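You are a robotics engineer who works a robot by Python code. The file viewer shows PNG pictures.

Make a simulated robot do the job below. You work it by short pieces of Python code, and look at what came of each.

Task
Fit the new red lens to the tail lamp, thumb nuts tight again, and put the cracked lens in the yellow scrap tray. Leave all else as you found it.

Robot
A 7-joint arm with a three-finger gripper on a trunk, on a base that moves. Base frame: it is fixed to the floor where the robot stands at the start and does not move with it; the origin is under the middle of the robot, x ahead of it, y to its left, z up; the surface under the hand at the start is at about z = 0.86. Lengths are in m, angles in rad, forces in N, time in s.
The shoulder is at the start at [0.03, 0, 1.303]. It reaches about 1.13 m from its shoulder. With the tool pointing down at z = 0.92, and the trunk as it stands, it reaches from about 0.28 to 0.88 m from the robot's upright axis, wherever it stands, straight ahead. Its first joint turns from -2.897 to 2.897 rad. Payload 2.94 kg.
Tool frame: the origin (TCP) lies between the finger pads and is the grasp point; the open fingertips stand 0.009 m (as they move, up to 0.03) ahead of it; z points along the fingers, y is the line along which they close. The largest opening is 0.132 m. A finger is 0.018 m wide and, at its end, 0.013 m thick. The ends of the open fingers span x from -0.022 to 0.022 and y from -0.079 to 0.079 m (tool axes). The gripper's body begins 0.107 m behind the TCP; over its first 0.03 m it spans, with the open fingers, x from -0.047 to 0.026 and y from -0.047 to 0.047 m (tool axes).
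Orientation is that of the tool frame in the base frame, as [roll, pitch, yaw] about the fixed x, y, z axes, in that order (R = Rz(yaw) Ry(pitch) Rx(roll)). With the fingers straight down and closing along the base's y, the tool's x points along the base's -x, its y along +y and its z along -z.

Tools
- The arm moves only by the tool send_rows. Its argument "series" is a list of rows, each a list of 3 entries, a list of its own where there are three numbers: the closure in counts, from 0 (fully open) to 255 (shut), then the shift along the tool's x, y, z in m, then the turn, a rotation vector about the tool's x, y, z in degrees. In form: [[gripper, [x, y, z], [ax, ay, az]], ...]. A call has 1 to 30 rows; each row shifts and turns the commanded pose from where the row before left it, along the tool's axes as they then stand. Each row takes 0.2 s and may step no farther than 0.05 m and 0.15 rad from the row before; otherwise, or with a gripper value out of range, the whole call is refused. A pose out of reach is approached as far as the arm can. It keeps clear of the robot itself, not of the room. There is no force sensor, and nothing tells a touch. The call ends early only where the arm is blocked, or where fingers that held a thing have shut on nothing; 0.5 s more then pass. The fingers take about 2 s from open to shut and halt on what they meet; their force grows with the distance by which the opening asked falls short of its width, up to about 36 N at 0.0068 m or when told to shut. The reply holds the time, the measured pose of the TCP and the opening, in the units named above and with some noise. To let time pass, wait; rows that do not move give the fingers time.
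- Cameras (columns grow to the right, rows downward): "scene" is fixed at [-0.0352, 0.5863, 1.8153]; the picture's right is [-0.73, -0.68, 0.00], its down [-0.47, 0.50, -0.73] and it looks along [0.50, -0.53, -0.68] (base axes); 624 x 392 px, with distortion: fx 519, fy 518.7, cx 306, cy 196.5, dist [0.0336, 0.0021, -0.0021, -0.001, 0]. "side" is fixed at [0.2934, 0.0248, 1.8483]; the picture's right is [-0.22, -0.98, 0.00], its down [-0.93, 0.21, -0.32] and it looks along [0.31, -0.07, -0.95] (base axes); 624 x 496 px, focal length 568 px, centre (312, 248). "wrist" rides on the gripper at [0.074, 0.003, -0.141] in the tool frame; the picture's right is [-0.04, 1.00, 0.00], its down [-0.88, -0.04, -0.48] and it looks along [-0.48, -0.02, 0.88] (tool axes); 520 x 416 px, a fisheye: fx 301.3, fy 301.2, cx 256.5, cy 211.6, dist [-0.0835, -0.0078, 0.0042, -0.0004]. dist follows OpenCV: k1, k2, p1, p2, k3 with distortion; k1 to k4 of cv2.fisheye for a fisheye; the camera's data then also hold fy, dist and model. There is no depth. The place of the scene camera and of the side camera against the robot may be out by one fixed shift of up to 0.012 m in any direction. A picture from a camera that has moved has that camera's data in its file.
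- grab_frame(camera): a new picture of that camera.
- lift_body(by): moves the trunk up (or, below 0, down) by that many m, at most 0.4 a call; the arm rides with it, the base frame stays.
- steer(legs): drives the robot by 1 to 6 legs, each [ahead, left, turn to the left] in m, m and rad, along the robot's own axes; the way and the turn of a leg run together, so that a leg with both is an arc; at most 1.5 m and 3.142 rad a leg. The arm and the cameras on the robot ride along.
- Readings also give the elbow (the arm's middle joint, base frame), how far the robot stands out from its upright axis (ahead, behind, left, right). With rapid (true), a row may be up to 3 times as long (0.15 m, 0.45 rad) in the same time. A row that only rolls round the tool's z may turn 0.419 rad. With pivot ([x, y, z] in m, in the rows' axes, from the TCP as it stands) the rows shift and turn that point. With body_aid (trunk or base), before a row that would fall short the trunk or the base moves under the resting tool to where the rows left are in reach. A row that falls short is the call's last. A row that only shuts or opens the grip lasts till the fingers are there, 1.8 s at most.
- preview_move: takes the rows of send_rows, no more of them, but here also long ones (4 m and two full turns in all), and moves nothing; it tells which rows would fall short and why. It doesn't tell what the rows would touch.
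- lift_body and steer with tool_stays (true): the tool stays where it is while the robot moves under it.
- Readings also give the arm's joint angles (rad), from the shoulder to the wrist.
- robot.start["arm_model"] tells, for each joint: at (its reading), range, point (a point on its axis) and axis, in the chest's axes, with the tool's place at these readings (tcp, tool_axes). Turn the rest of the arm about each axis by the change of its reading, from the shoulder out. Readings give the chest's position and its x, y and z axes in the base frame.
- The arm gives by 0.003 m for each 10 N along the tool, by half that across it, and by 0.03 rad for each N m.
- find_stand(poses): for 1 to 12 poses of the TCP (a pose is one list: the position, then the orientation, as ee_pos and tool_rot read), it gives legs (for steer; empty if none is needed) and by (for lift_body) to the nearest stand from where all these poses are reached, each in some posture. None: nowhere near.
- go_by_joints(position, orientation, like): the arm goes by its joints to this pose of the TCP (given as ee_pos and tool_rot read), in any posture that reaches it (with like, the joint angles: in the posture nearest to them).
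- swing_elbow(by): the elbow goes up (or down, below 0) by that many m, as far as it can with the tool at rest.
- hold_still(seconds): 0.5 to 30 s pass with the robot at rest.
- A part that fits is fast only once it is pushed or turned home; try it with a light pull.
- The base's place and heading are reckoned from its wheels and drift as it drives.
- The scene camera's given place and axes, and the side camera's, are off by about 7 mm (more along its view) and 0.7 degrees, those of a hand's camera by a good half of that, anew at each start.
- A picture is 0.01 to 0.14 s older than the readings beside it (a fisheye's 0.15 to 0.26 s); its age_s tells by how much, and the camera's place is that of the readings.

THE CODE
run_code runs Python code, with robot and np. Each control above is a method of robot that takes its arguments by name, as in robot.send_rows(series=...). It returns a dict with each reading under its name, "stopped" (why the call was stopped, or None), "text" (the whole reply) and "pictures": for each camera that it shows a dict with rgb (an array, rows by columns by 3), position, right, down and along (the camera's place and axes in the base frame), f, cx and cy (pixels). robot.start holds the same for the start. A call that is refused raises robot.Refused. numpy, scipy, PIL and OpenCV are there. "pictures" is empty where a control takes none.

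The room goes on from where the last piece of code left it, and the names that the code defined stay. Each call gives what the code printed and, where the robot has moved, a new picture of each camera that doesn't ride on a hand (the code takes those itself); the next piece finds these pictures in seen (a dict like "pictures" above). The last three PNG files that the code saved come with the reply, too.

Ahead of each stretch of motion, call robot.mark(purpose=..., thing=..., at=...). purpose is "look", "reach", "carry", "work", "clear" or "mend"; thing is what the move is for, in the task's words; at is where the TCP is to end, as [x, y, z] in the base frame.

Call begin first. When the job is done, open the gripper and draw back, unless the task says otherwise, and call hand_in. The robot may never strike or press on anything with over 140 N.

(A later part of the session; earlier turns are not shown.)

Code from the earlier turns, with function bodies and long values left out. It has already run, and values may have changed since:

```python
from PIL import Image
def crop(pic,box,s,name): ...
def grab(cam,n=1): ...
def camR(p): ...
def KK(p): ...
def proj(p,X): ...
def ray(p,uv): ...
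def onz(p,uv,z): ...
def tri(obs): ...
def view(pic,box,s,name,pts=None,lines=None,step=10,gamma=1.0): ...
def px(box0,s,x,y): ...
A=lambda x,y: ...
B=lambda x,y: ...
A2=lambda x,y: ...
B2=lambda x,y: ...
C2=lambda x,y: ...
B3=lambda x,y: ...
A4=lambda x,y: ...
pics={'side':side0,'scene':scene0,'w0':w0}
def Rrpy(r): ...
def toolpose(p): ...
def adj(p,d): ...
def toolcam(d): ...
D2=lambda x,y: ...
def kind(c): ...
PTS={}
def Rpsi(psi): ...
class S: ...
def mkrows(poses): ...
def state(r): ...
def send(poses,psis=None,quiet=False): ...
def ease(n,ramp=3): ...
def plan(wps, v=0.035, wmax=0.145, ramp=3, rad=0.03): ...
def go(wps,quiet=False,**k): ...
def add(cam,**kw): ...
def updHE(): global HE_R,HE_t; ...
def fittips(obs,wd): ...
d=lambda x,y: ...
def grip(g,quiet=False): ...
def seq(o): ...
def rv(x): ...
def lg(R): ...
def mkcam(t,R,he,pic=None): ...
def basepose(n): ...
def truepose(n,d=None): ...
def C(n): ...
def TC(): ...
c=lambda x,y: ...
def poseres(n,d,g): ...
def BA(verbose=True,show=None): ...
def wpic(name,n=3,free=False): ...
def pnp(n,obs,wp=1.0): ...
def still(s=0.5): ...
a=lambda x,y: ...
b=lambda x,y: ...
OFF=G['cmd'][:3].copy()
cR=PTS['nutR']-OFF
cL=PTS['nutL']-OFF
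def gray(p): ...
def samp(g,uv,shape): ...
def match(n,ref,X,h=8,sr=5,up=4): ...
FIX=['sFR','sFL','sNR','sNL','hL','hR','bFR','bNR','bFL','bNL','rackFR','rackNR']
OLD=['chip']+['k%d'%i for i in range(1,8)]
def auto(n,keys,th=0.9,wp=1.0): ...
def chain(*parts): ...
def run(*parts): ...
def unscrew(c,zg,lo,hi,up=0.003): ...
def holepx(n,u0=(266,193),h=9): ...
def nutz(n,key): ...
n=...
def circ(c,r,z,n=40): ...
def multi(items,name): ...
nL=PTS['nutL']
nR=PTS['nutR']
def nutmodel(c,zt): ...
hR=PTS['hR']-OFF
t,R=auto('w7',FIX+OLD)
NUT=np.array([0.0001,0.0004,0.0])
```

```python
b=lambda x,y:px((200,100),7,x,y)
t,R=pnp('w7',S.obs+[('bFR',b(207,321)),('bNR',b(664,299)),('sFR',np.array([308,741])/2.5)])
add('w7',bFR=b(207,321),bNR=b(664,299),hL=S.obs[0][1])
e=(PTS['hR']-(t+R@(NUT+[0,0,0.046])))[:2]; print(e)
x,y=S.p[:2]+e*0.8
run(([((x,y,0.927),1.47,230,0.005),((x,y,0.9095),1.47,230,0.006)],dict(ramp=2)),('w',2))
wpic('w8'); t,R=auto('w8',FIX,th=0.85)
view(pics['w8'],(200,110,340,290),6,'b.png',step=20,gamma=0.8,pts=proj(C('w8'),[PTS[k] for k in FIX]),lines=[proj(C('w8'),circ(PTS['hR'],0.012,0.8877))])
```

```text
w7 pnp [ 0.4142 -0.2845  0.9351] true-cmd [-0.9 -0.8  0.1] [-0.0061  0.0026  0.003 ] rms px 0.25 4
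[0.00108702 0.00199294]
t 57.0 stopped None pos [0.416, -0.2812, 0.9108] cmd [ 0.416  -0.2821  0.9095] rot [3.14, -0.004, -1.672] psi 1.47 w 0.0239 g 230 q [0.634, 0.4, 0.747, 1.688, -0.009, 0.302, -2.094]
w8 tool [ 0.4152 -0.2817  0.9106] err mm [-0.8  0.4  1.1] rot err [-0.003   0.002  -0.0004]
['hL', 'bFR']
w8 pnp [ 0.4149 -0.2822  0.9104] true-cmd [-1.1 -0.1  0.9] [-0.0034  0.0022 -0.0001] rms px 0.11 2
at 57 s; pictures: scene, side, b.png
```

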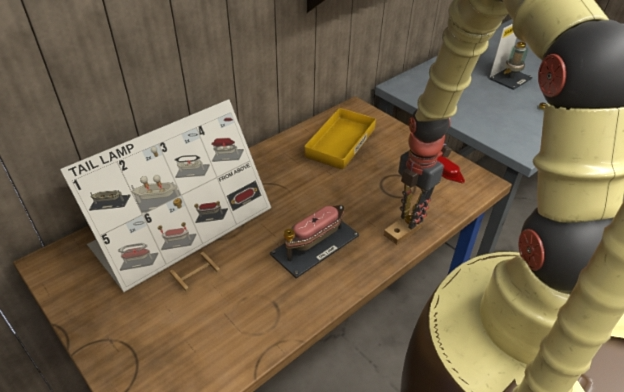

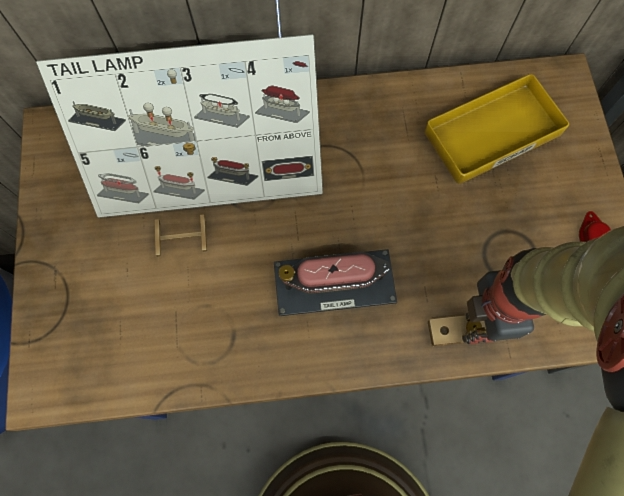

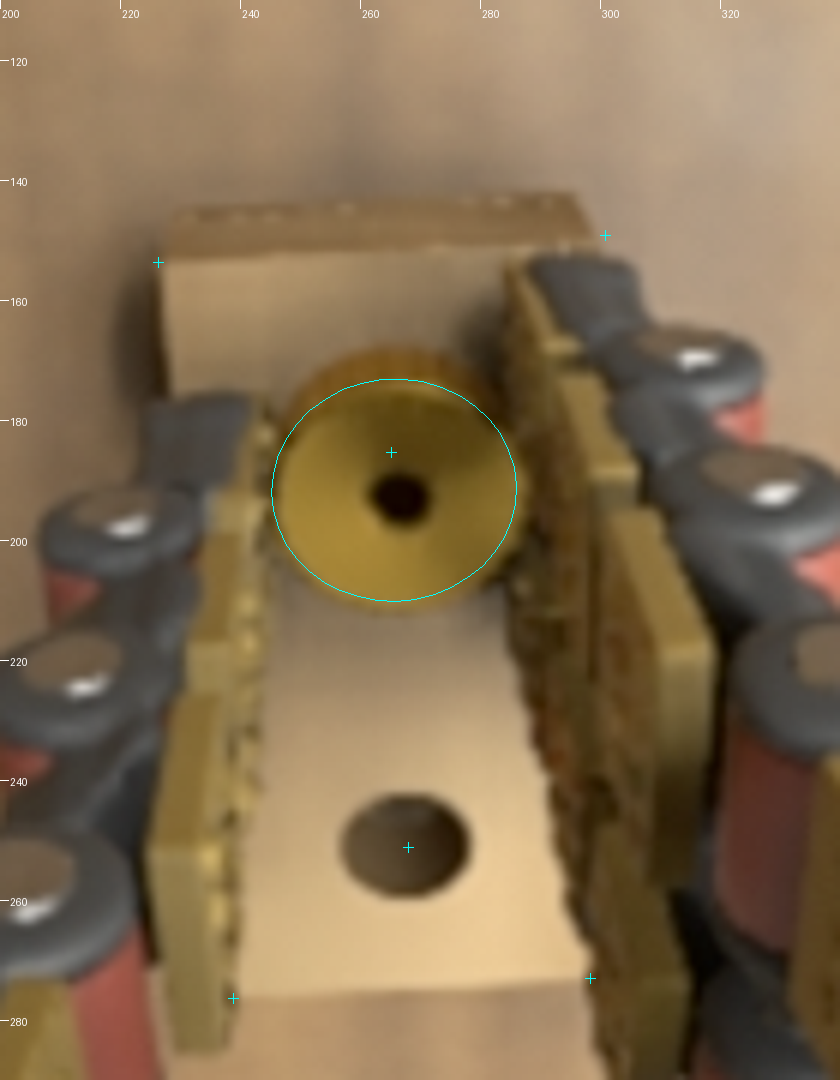

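```python
x,y=S.p[:2]
robot.mark(purpose='clear',thing='right thumb nut',at=[float(x),float(y),0.935])
run(([((x,y,0.9088),1.47,230)],dict(ramp=1)),('g',182))
robot.mark(purpose='reach',thing='left thumb nut',at=[float(cL[0]),float(cL[1]),0.981])
run(([((x,y,0.935),1.47,182,0.012),((x+0.015,y+0.04,0.995),0.9,182),((cL[0]-0.02,cL[1]-0.04,1.025),-2.3,182),((cL[0],cL[1],1.003),-2.89,182,0.02)],dict(ramp=2,wmax=0.33)),('w',2))
wpic('w9',free=True); t,R=auto('w9',FIX+OLD)
view(pics['w9'],(0,0,520,416),2.5,'a.png',step=20,pts=proj(C('w9'),list(PTS.values())))
view(pics['w9'],(230,80,490,220),5.3,'b.png',step=20,gamma=0.8,pts=proj(C('w9'),[PTS['nutL']]))
```

```text
t 58.0 stopped None pos [0.4146, -0.283, 0.9112] cmd [ 0.416  -0.2821  0.9088] rot [3.138, -0.003, -1.672] psi 1.47 w 0.0378 g 182 q [0.634, 0.403, 0.745, 1.686, -0.009, 0.305, -2.096]
Traceback (most recent call last):
  File "code27", line 5, in <module>
    run(([((x,y,0.935),1.47,182,0.012),((x+0.015,y+0.04,0.995),0.9,182),((cL[0]-0.02,cL[1]-0.04,1.025),-2.3,182),((cL[0],cL[1],1.003),-2.89,182,0.02)],dict(ramp=2,wmax=0.33)),('w',2))
    ~~~^^^^^^^^^^^^^^^^^^^^^^^^^^^^^^^^^^^^^^^^^^^^^^^^^^^^^^^^^^^^^^^^^^^^^^^^^^^^^^^^^^^^^^^^^^^^^^^^^^^^^^^^^^^^^^^^^^^^^^^^^^^^^^^^^^^^^^^^^^^^^^^^^^^^^^^^^^^^^^^^^^^^^^^^^^^^^^^^
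  File "code21", line 43, in run
    return send(*seq(cur))
  File "code8", line 17, in send
    ch=poses[i:i+30]; r=robot.send_rows(series=mkrows(ch))
                        ~~~~~~~~~~~~~~~^^^^^^^^^^^^^^^^^^^
Refused: row 4 steps farther than a row can; nothing moved
at 58 s; pictures: scene, side
```

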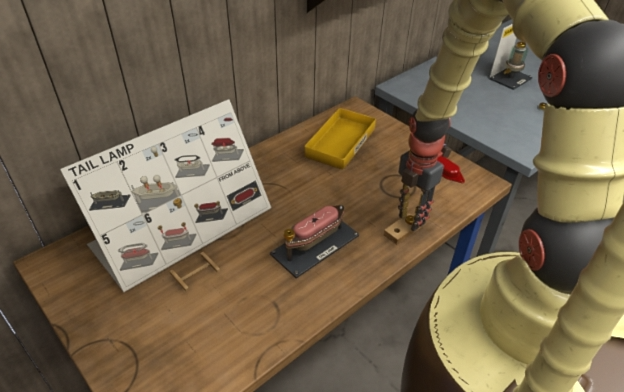

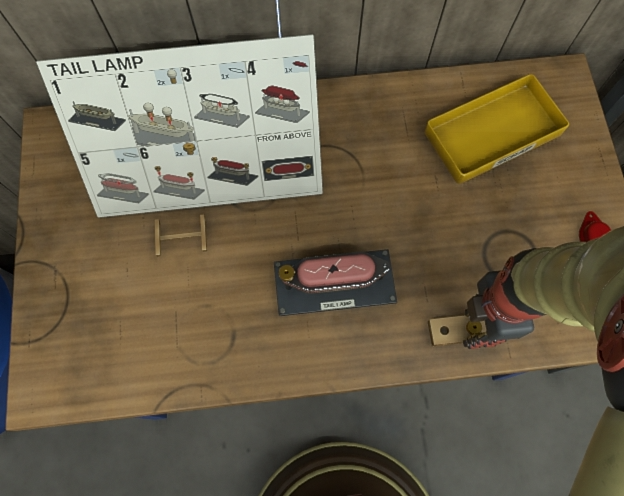

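```python
wpic('w8b',free=True); t,R=auto('w8b',FIX,th=0.85)
view(pics['w8b'],(200,110,340,290),5,'c.png',step=20,gamma=0.8,pts=proj(C('w8b'),[PTS[k] for k in FIX]),lines=[proj(C('w8b'),circ(PTS['hR'],0.012,0.8877))])
run(([((x,y,0.935),1.40,182,0.012),((x+0.015,y+0.04,0.995),0.7,182),((0.49,-0.125,1.025),-0.9,182)],dict(ramp=2,wmax=0.148)),('w',1))
wpic('w9',free=True); auto('w9',FIX+OLD)
run(([((cL[0]-0.012,cL[1]-0.025,1.022),-2.4,182),((cL[0],cL[1],1.003),-2.89,182,0.02)],dict(ramp=2,wmax=0.148)),('w',2))
wpic('w10',free=True); t,R=auto('w10',FIX+OLD)
view(pics['w9'],(0,0,520,416),2.5,'a.png',step=20,pts=proj(C('w9'),list(PTS.values())))
view(pics['w10'],(230,80,490,240),5.3,'b.png',step=20,gamma=0.8,pts=proj(C('w10'),[PTS['nutL']]))
```

```text
w8b tool [ 0.4146 -0.2817  0.9103] err mm [-1.4  0.4  1.5] rot err [-0.0025  0.0032 -0.0007]
['hL', 'bFR', 'bFL', 'bNL']
w8b pnp [ 0.4144 -0.2822  0.9098] true-cmd [-1.6 -0.1  1. ] [-0.0031  0.0033 -0.0008] rms px 0.34 4
t 62.4 stopped None pos [0.4895, -0.1237, 1.0227] cmd [ 0.49  -0.125  1.025] rot [-3.141, 0.003, 2.241] psi -0.9 w 0.0378 g 182 q [0.264, 0.187, 0.663, 1.794, -0.003, 0.49, 0.639]
w9 tool [ 0.4902 -0.1236  1.0243] err mm [ 0.2  1.4 -0.7] rot err [-0.0028 -0.0016 -0.0006]
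['hL', 'bFR', 'bNR', 'bFL', 'rackFR', 'rackNR', 'chip', 'k1', 'k2', 'k3']
w9 pnp [ 0.489  -0.1238  1.0253] true-cmd [-1.   1.2  0.3] [-0.0058  0.0002  0.0022] rms px 0.37 10
t 66.5 stopped None pos [0.5545, 0.0124, 1.0013] cmd [0.5557 0.0114 1.003 ] rot [3.139, 0.008, 0.258] psi -2.89 w 0.0378 g 182 q [-0.023, 0.314, 0.644, 1.655, -0.003, 0.531, 2.911]
w10 tool [0.5547 0.0122 1.0029] err mm [-1.   0.9 -0.1] rot err [-0.0029  0.0047  0.0056]
['hL', 'bFR', 'rackNR', 'k6']
w10 pnp [0.5551 0.0135 1.0032] true-cmd [-0.6  2.2  0.2] [-0.0018  0.004   0.006 ] rms px 0.47 4
at 67 s; pictures: scene, side, c.png, a.png, b.png
```

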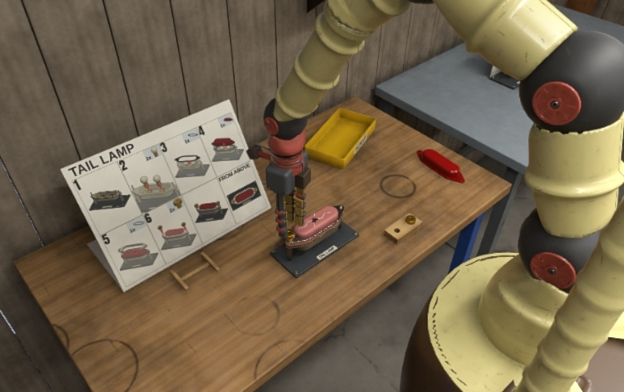

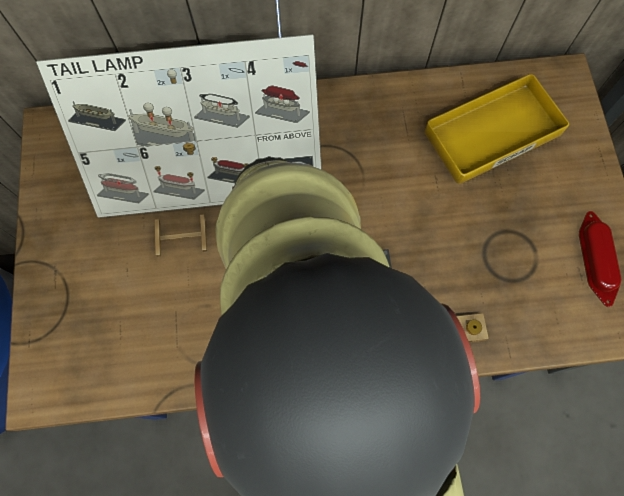

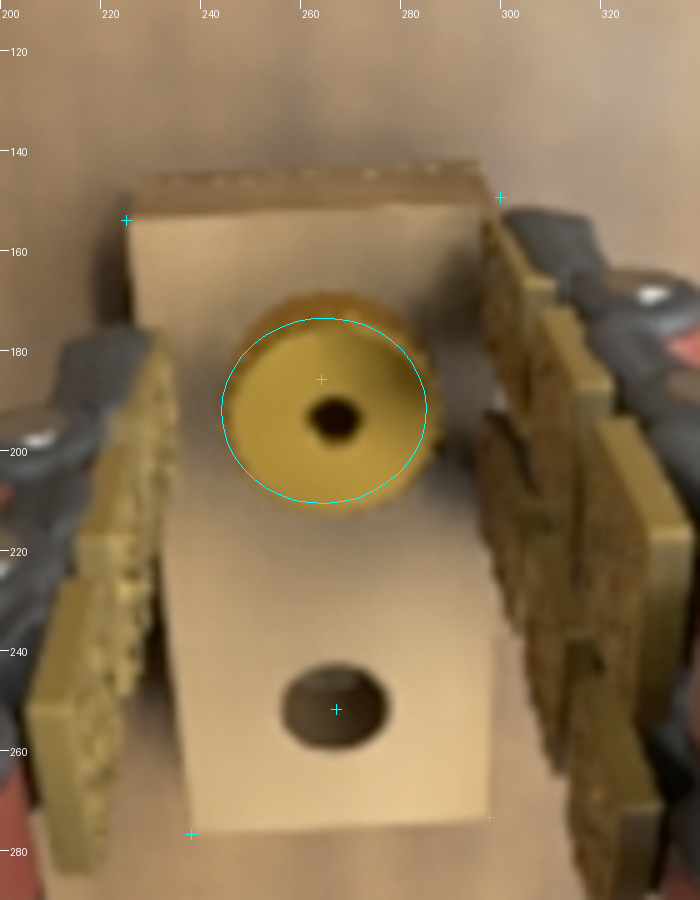

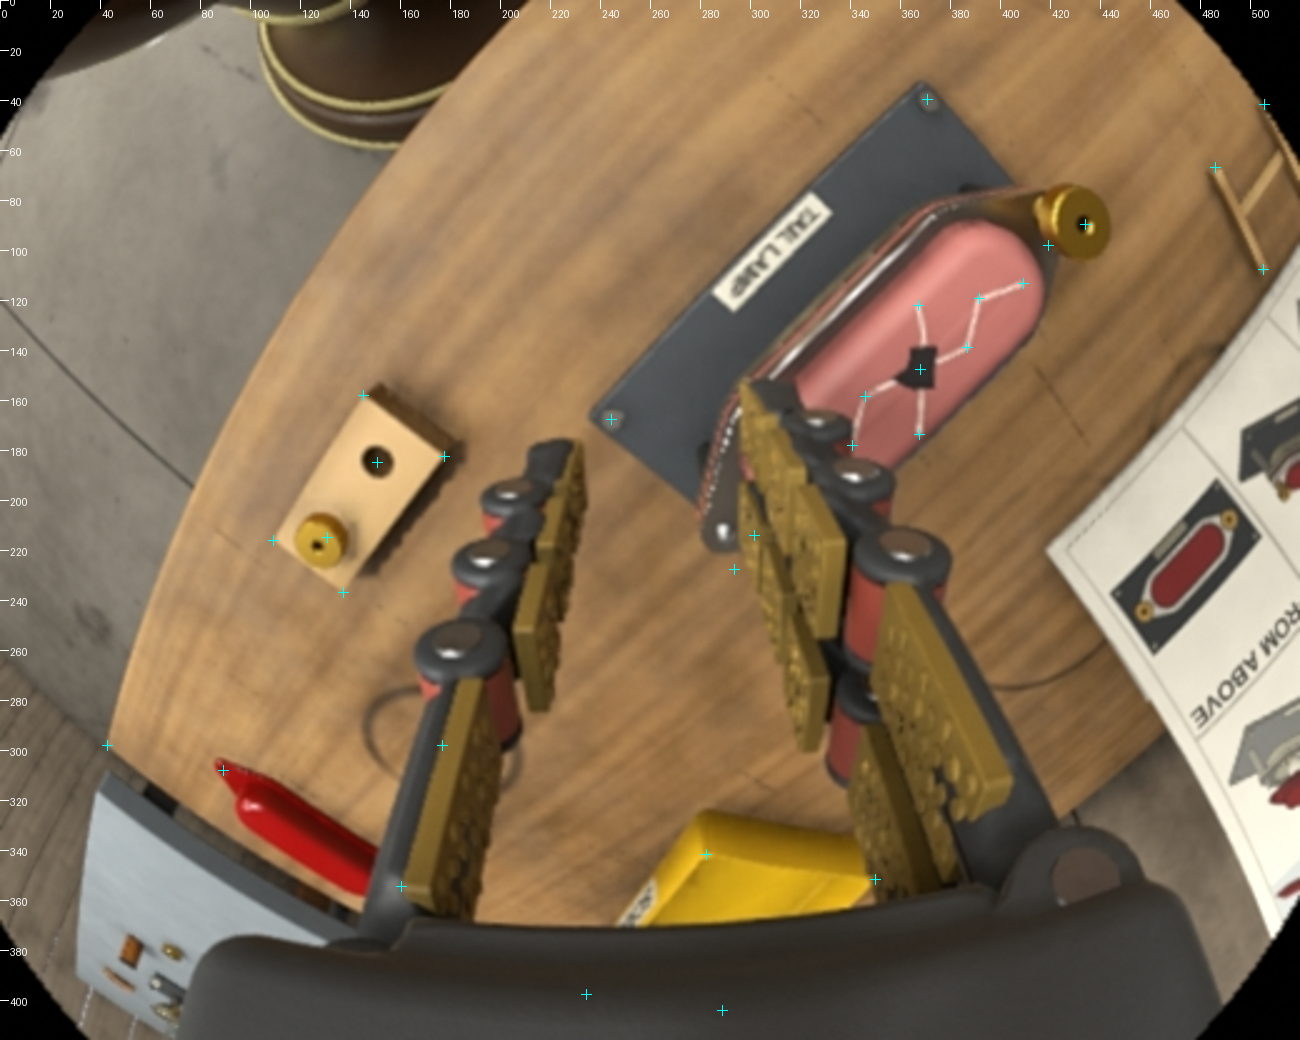

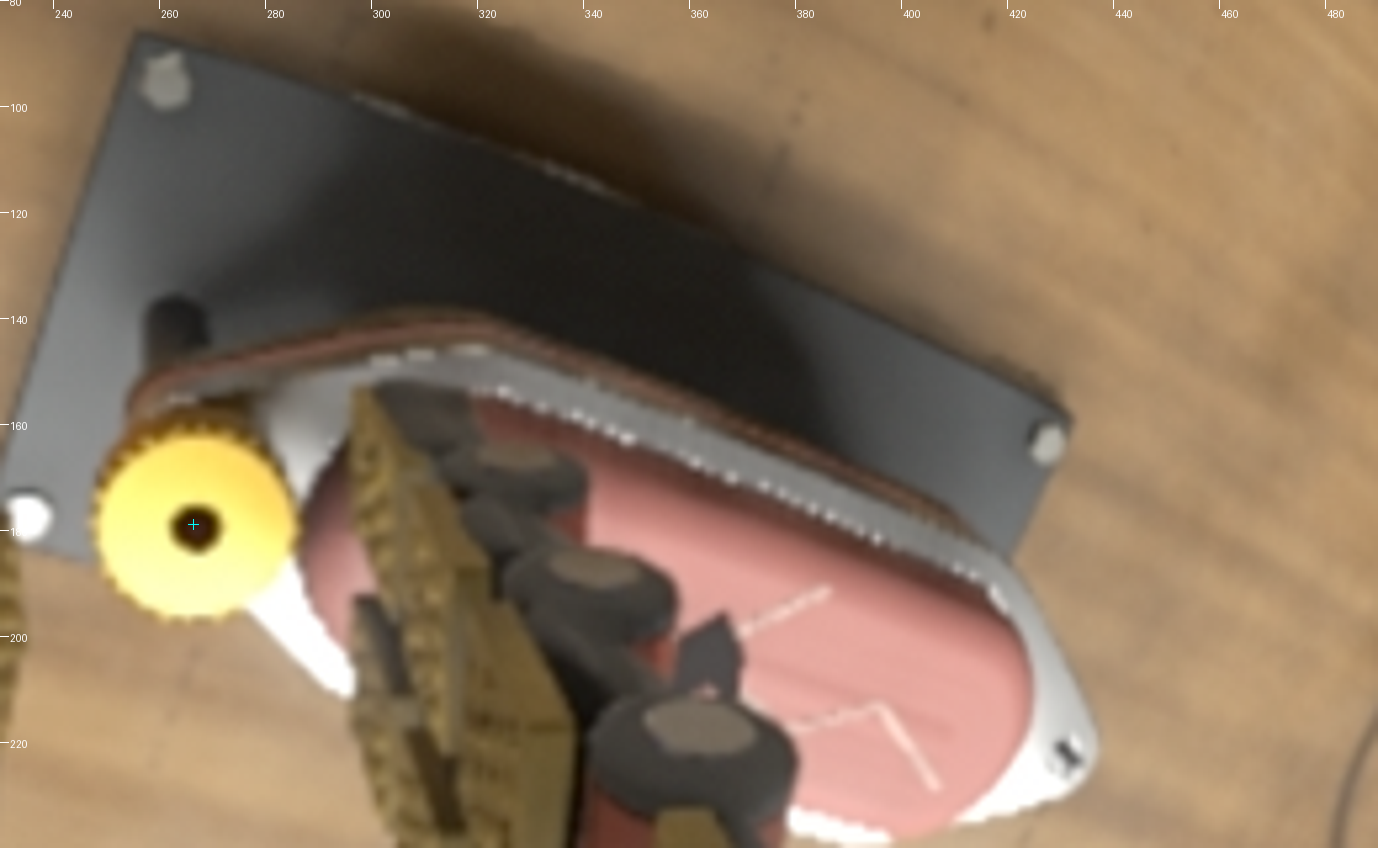

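```python
b=lambda x,y:px((230,80),5.3,x,y)
add('w10',sFL=b(166,85),sFR=b(1048,443),sNL=b(27,518),nutL=holepx('w10',b(196,527)),k6=b(831,589),k5=b(880,708))
for k,uv in S.obs:
    if k in('hL','rackNR'): add('w10',**{k:uv})
auto('w9',FIX+OLD)
for k,uv in S.obs:
    if k not in('bFR',): add('w9',**{k:uv})
add('w9',sNR=np.array([612,419.5])/2.5,sNL=np.array([928,101])/2.5,nutL=np.array([1085.5,225])/2.5)
BA(False,show=['nutL','nutR','chip','sFR','sFL','hL','hR','lensN','lensF','ring','rackFR'])
cL=PTS['nutL']-np.array([-0.0004,0.0011,0.0005]); print(cL)
FIX=[k for k in FIX if k!='hR']
run(([((cL[0],cL[1],0.9812),-2.89,182)],dict(v=0.012,ramp=2)),('g',230))
wpic('wL0'); t,R=auto('wL0',FIX+OLD); nutz('wL0','nutL')
assert 0.022<S.r['width']<0.026 and abs(t[2]-0.9817)<0.0013
robot.mark(purpose='work',thing='left thumb nut',at=[float(cL[0]),float(cL[1]),0.987])
run(([((cL[0],cL[1],0.9813),-2.6,230),((cL[0],cL[1],0.9830),2.96,230)],dict(wmax=0.40,ramp=3)),('w',2))
wpic('wL1'); t,R=auto('wL1',FIX+OLD); nutz('wL1','nutL')
multi([(pics['wL0'],(220,140,320,240),6,dict(gamma=0.8)),(pics['wL1'],(220,140,320,240),6,dict(gamma=0.8))],'a.png')
```

```text
['hL', 'bFR', 'bNR', 'bFL', 'rackFR', 'rackNR', 'chip', 'k1', 'k2', 'k3']
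w9 pnp [ 0.489  -0.1237  1.0253] true-cmd [-1.   1.3  0.3] [-0.0058  0.0001  0.0023] rms px 0.37 10
side [ 0.0014 -0.0039  0.0054 -0.0042 -0.0041 -0.0041]
scene [-0.0096 -0.0004  0.0104  0.0114  0.0087 -0.003 ]
he [-0.0051 -0.0029  0.0025 -0.0065  0.      0.0113]
nom [ 0.0001  0.0002 -0.0002 -0.0006  0.0003  0.0008]
cmd [-0.0005  0.0007  0.0001 -0.0027  0.0014  0.0012]
w2 true-cmd mm [-0.9  0.5  0.5] [-0.0022  0.0015 -0.0005] 
w3 true-cmd mm [-0.5  1.6  0.3] [-0.0009  0.002  -0.0012] 
w4 true-cmd mm [-0.5  1.2 -0.9] [0.0008 0.0021 0.0057] 
w10 true-cmd mm [-0.6  1.4 -0.2] [-0.0022  0.0041  0.0052] 
w9 true-cmd mm [-0.6  0.8 -0.1] [-0.0052 -0.0004  0.0013] 
w1 true-cmd mm [0.  1.6 0.7] [-0.0031  0.0024 -0.0008] 
w0 true-cmd mm [ 0.2  0.5 -0. ] [ 0.001   0.0003 -0.0008] 
w7 true-cmd mm [-0.7 -0.5  0.1] [-0.0057  0.0021  0.0033] 
nutL [0.5554 0.0113 0.9598] [0.0004 0.0004 0.0005] 
nutR [ 0.5389 -0.1517  0.9598] [0.0003 0.0003 0.0005] 
chip [ 0.5471 -0.0648  0.9495] [0.0003 0.0003 0.0005] 
sFL [0.5983 0.0223 0.8692] [0.0005 0.0005 0.0006] 
hL [ 0.4201 -0.2328  0.878 ] [0.0003 0.0003 0.0006] 
hR [ 0.4151 -0.2827  0.8779] [0.0004 0.0004 0.0006] 
ring [ 0.529  -0.3942  0.8554] [0.0012 0.0014 0.0019] 
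lensN [ 0.4098 -0.5336  0.8623] [0.0006 0.0008 0.001 ] 
lensF [ 0.57   -0.5626  0.8623] [0.0009 0.0009 0.001 ] 
rackFR [0.7234 0.1411 0.8674] [0.0008 0.0009 0.0008] 
sFR [ 0.5789 -0.1706  0.8692] [0.0003 0.0003 0.0006] 
[0.55583759 0.01020398 0.95934997]
t 68.4 stopped None pos [0.555, 0.0127, 0.9793] cmd [0.5558 0.0102 0.9812] rot [3.141, 0.003, 0.254] psi -2.89 w 0.0239 g 230 q [-0.019, 0.349, 0.661, 1.639, 0.002, 0.492, 2.906]
wL0 tool [0.5554 0.0131 0.98  ] err mm [-0.5  2.9 -1.2] rot err [-0.0008  0.0032  0.0024]
['sFR', 'sFL', 'hL', 'bFR', 'rackNR', 'chip', 'k5', 'k6']
wL0 pnp [0.5559 0.012  0.9806] true-cmd [ 0.1  1.8 -0.6] [-0.0021  0.0025  0.0029] rms px 0.26 8
wL0 hole px [266.41 195.18] nut rise mm -0.29 [ 0.27 -0.02]
t 72.3 stopped None pos [0.5552, 0.0115, 0.9811] cmd [0.5558 0.0102 0.983 ] rot [-3.141, -0.001, -0.182] psi 2.96 w 0.0239 g 230 q [-0.017, 0.346, 0.663, 1.642, 0.005, 0.487, -2.948]
wL1 tool [0.5553 0.012  0.9809] err mm [-0.5  1.8 -2.1] rot err [-0.0005 -0.0009 -0.001 ]
['sFR', 'sFL', 'hL', 'rackFR', 'rackNR', 'chip', 'k5', 'k6', 'k7']
wL1 pnp [0.5558 0.0114 0.9812] true-cmd [-0.   1.2 -1.8] [-0.0009 -0.0014 -0.0018] rms px 0.17 9
wL1 hole px [266.37 195.13] nut rise mm 0.58 [-0.24  0.02]
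at 72 s; pictures: scene, side, a.png
```

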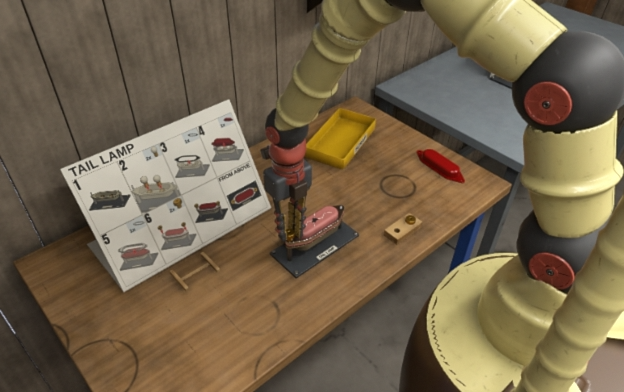

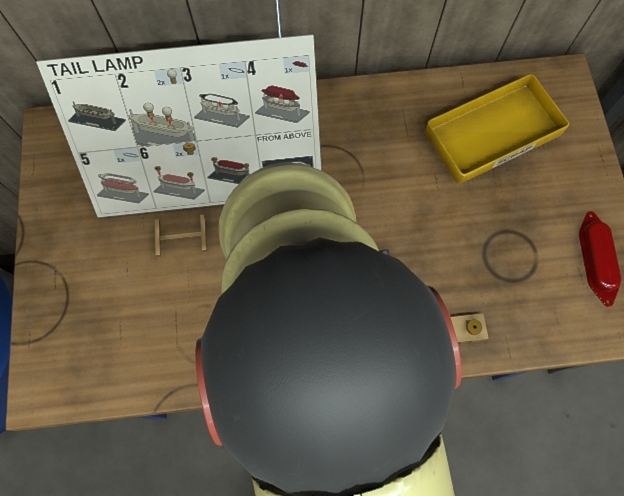

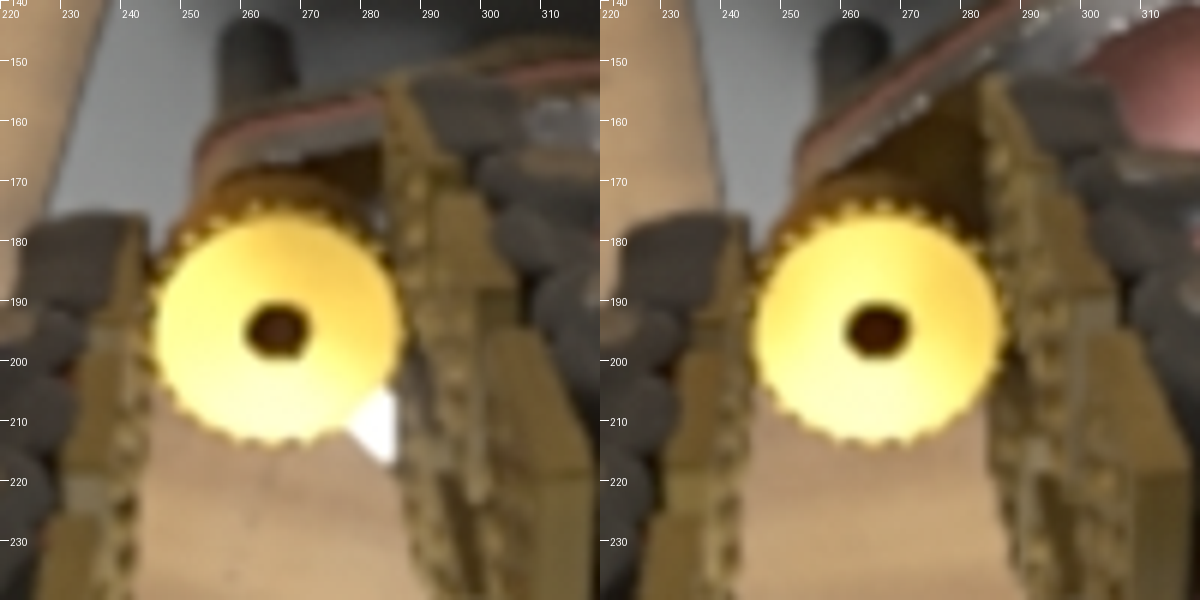

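```python
cL=np.array([0.5558,0.0104,0.9593])
for k in (2,3,4,5):
    unscrew(cL,0.9812+0.00075*k,-2.89,2.96)
    n='wL%d'%k; wpic(n); t,R=auto(n,FIX+OLD); nutz(n,'nutL')
    if t[2]-S.p[2]>-0.0013: print('free?'); break
view(pics[n],(180,110,380,290),5,'b.png',step=20,gamma=0.8,pts=proj(C(n),[PTS['nutL']]))
```

```text
t 81.9 stopped None pos [0.5554, 0.0118, 0.9824] cmd [0.5558 0.0104 0.9857] rot [-3.142, 0.004, -0.175] psi 2.96 w 0.0239 g 230 q [-0.019, 0.351, 0.649, 1.648, 0.003, 0.49, -2.953]
wL2 tool [0.5554 0.0122 0.9818] err mm [-0.4  1.8 -3.9] rot err [-0.0007  0.0041  0.0072]
['sFR', 'sFL', 'hL', 'rackFR', 'rackNR', 'chip', 'k5', 'k6', 'k7']
wL2 pnp [0.5565 0.0116 0.982 ] true-cmd [ 0.7  1.2 -3.7] [-0.0007  0.0028  0.0076] rms px 0.18 9
wL2 hole px [266.52 195.66] nut rise mm 1.08 [ 0.13 -0.01]
t 90.9 stopped None pos [0.5554, 0.0125, 0.9826] cmd [0.5558 0.0104 0.9864] rot [3.141, -0.002, -0.178] psi 2.96 w 0.0239 g 230 q [-0.019, 0.337, 0.668, 1.639, 0.003, 0.49, -2.946]
wL3 tool [0.5551 0.0122 0.9834] err mm [-0.7  1.8 -3.1] rot err [-0.0011 -0.0017  0.0028]
['sFR', 'sFL', 'hL', 'rackFR', 'rackNR', 'chip', 'k5', 'k6', 'k7']
wL3 pnp [0.5562 0.0116 0.9834] true-cmd [ 0.4  1.2 -3. ] [-0.0019 -0.0027 -0.0003] rms px 0.23 9
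wL3 hole px [266.4  195.13] nut rise mm 2.06 [ 0.05 -0.  ]
t 100.3 stopped None pos [0.5543, 0.0118, 0.9841] cmd [0.5558 0.0104 0.9872] rot [-3.141, 0.002, -0.176] psi 2.96 w 0.0239 g 230 q [-0.019, 0.34, 0.658, 1.646, 0.002, 0.492, -2.951]
wL4 tool [0.555  0.012  0.9842] err mm [-0.8  1.6 -3. ] rot err [-0.001   0.0022  0.0059]
['sFR', 'sFL', 'hL', 'rackFR', 'rackNR', 'chip', 'k6', 'k7']
wL4 pnp [0.5559 0.0115 0.9844] true-cmd [ 0.1  1.1 -2.8] [-0.0025  0.0007 -0.0001] rms px 0.41 8
wL4 hole px [266.13 194.51] nut rise mm 2.86 [ 0. -0.]
t 109.3 stopped None pos [0.5561, 0.0108, 0.9873] cmd [0.5558 0.0104 0.988 ] rot [3.135, 0.001, -0.176] psi 2.96 w 0.0234 g 230 q [-0.023, 0.333, 0.668, 1.634, -0.009, 0.506, -2.934]
wL5 tool [0.5555 0.0103 0.9878] err mm [-0.3 -0.1 -0.1] rot err [-0.0055  0.0031  0.0047]
['sFR', 'sFL', 'hL', 'bFL', 'rackFR', 'rackNR', 'chip', 'k5', 'k6', 'k7']
wL5 pnp [0.5565 0.0109 0.9874] true-cmd [ 0.7  0.5 -0.6] [-0.0062  0.0017 -0.0005] rms px 0.36 10
wL5 hole px [266.15 194.54] nut rise mm 4.53 [-1.09  0.09]
free?
at 109 s; pictures: scene, side, b.png
```

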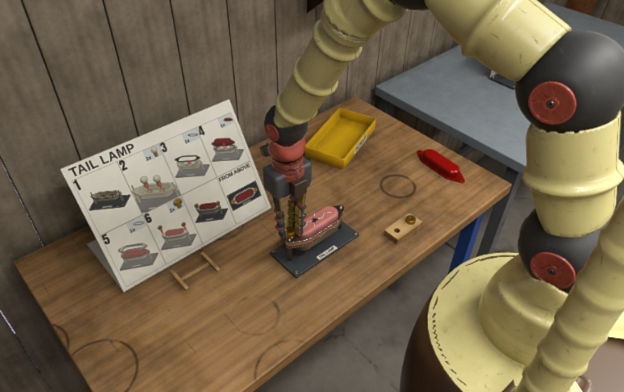

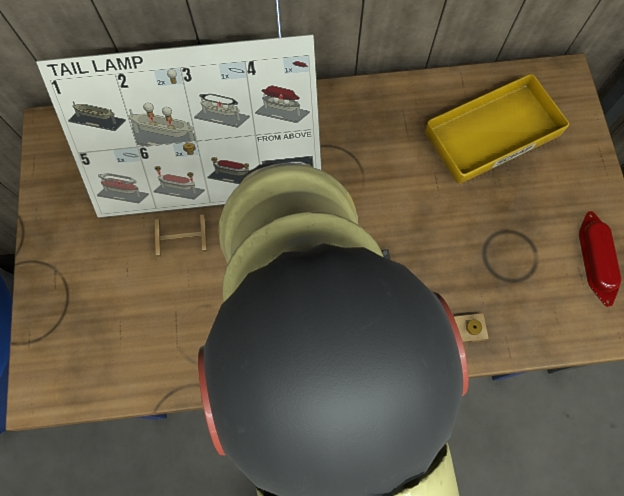

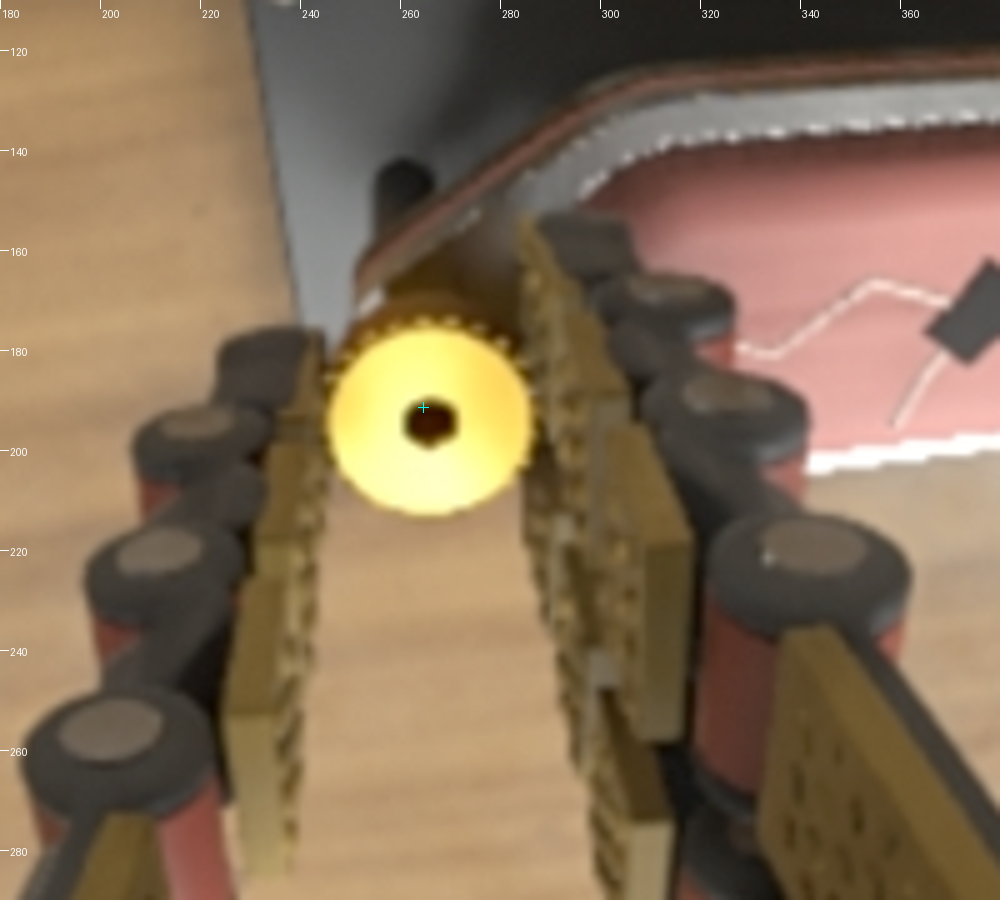

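```python
hL=PTS['hL']-np.array([-0.0009,-0.0003,0])
robot.mark(purpose='carry',thing='left thumb nut',at=[float(hL[0]),float(hL[1]),0.909])
run(([((cL[0],cL[1],1.008),2.96,230,0.008),((cL[0]-0.04,cL[1]-0.035,1.018),2.65,230),((hL[0]+0.01,hL[1]+0.02,0.965),1.55,230),((hL[0],hL[1],0.934),1.47,230,0.015)],dict(ramp=2)),('w',2))
wpic('w11',free=True); t,R=auto('w11',FIX+OLD,th=0.85)
view(pics['w11'],(0,0,520,416),2.5,'a.png',step=20,pts=proj(C('w11'),list(PTS.values())))
view(pics['w11'],(200,120,340,270),7,'b.png',step=20,gamma=0.8,lines=[proj(C('w11'),circ(PTS['hL'],0.0078,0.878)),proj(C('w11'),circ(t+R@(NUT+[0,0,0.046]),0.0065,0.878))])
```

```text
t 113.7 stopped None pos [0.4206, -0.2305, 0.9329] cmd [ 0.421  -0.2325  0.934 ] rot [3.138, -0.007, -1.669] psi 1.47 w 0.0234 g 230 q [0.534, 0.3, 0.784, 1.745, -0.017, 0.309, -1.991]
w11 tool [ 0.4206 -0.2314  0.9335] err mm [-0.4  1.1 -0.5] rot err [-0.006   0.004   0.0025]
['bFR', 'bNR']
w11 pnp [ 0.4211 -0.2334  0.9335] true-cmd [ 0.1 -0.9 -0.5] [-0.0074  0.0035  0.003 ] rms px 0.3 2
at 114 s; pictures: scene, side, a.png, b.png
```

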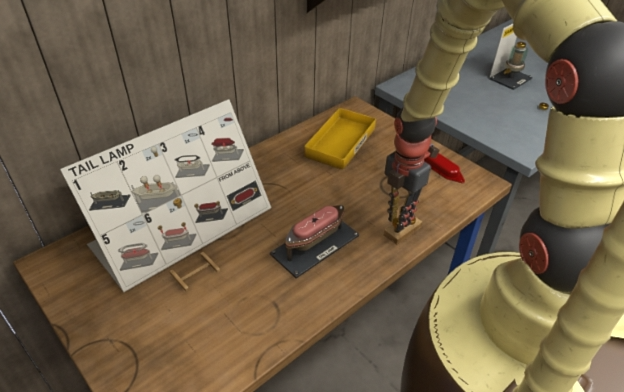

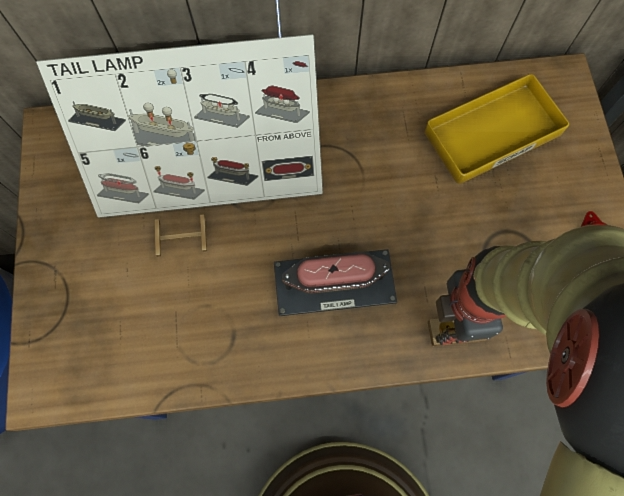

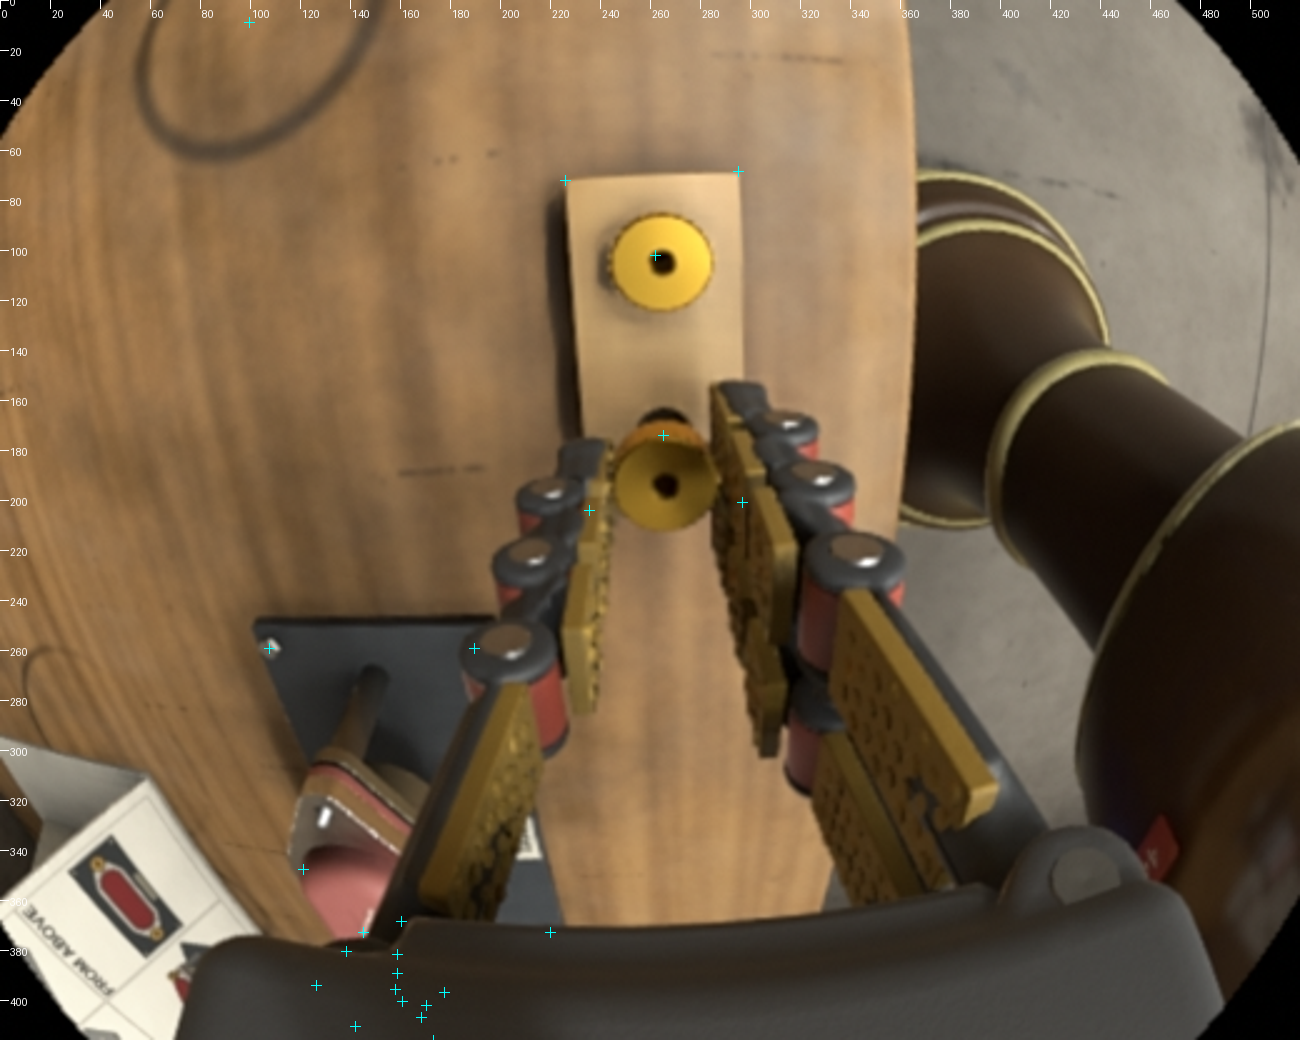

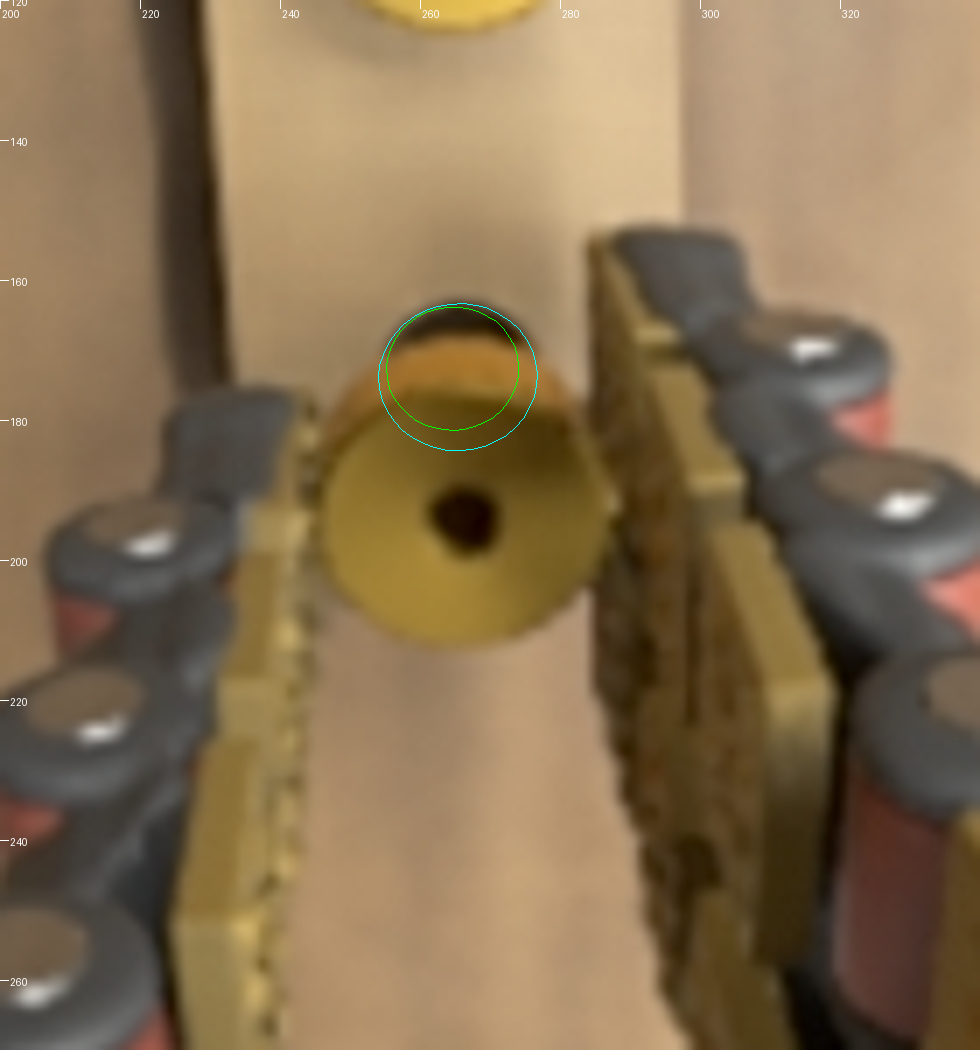

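```python
x,y=S.p[0]-0.0003,S.p[1]+0.0002
run(([((x,y,0.926),1.47,230,0.005),((x,y,0.9093),1.47,230,0.006)],dict(ramp=2)),('w',1))
wpic('w12'); t,R=auto('w12',FIX,th=0.85)
assert t[2]<0.9125
robot.mark(purpose='clear',thing='left thumb nut',at=[float(x),float(y),0.935])
run(('g',182))
wpic('w12b',free=True); t,R=auto('w12b',FIX,th=0.85)
pics['side2']=grab('side',8); pics['scene4']=grab('scene',8)
multi([(pics['w11'],(100,255,180,380),8,dict(gamma=0.7)),(pics['w12b'],(85,265,165,390),8,dict(gamma=0.7))],'a.png')
view(pics['w12b'],(200,50,340,240),5,'b.png',step=20,gamma=0.8)
multi([(pics['side2'],(270,245,400,305),6,dict(gamma=0.7)),(pics['scene4'],(275,195,355,265),7,dict(gamma=0.7))],'c.png')
```

```text
t 115.1 stopped None pos [0.4206, -0.2334, 0.9105] cmd [ 0.4207 -0.2323  0.9093] rot [3.139, -0.005, -1.669] psi 1.47 w 0.0234 g 230 q [0.538, 0.347, 0.801, 1.716, -0.012, 0.276, -1.998]
w12 tool [ 0.4203 -0.2326  0.9106] err mm [-0.5 -0.3  1.3] rot err [-0.0043  0.0026  0.0027]
['bFR', 'bNR']
w12 pnp [ 0.4204 -0.2329  0.9107] true-cmd [-0.3 -0.6  1.4] [-0.0045  0.0025  0.0031] rms px 0.31 2
t 116.2 stopped None pos [0.4231, -0.2324, 0.9091] cmd [ 0.4207 -0.2323  0.9093] rot [3.139, -0.005, -1.669] psi 1.47 w 0.0378 g 182 q [0.536, 0.351, 0.801, 1.71, -0.01, 0.276, -2.0]
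w12b tool [ 0.422  -0.2323  0.9094] err mm [ 1.3 -0.   0.1] rot err [-0.0045  0.0028  0.0026]
['bFR', 'bNR']
w12b pnp [ 0.4234 -0.2327  0.9094] true-cmd [ 2.7 -0.5  0.1] [-0.0048  0.0019  0.0033] rms px 0.29 2
at 116 s; pictures: scene, side, a.png, b.png, c.png
```

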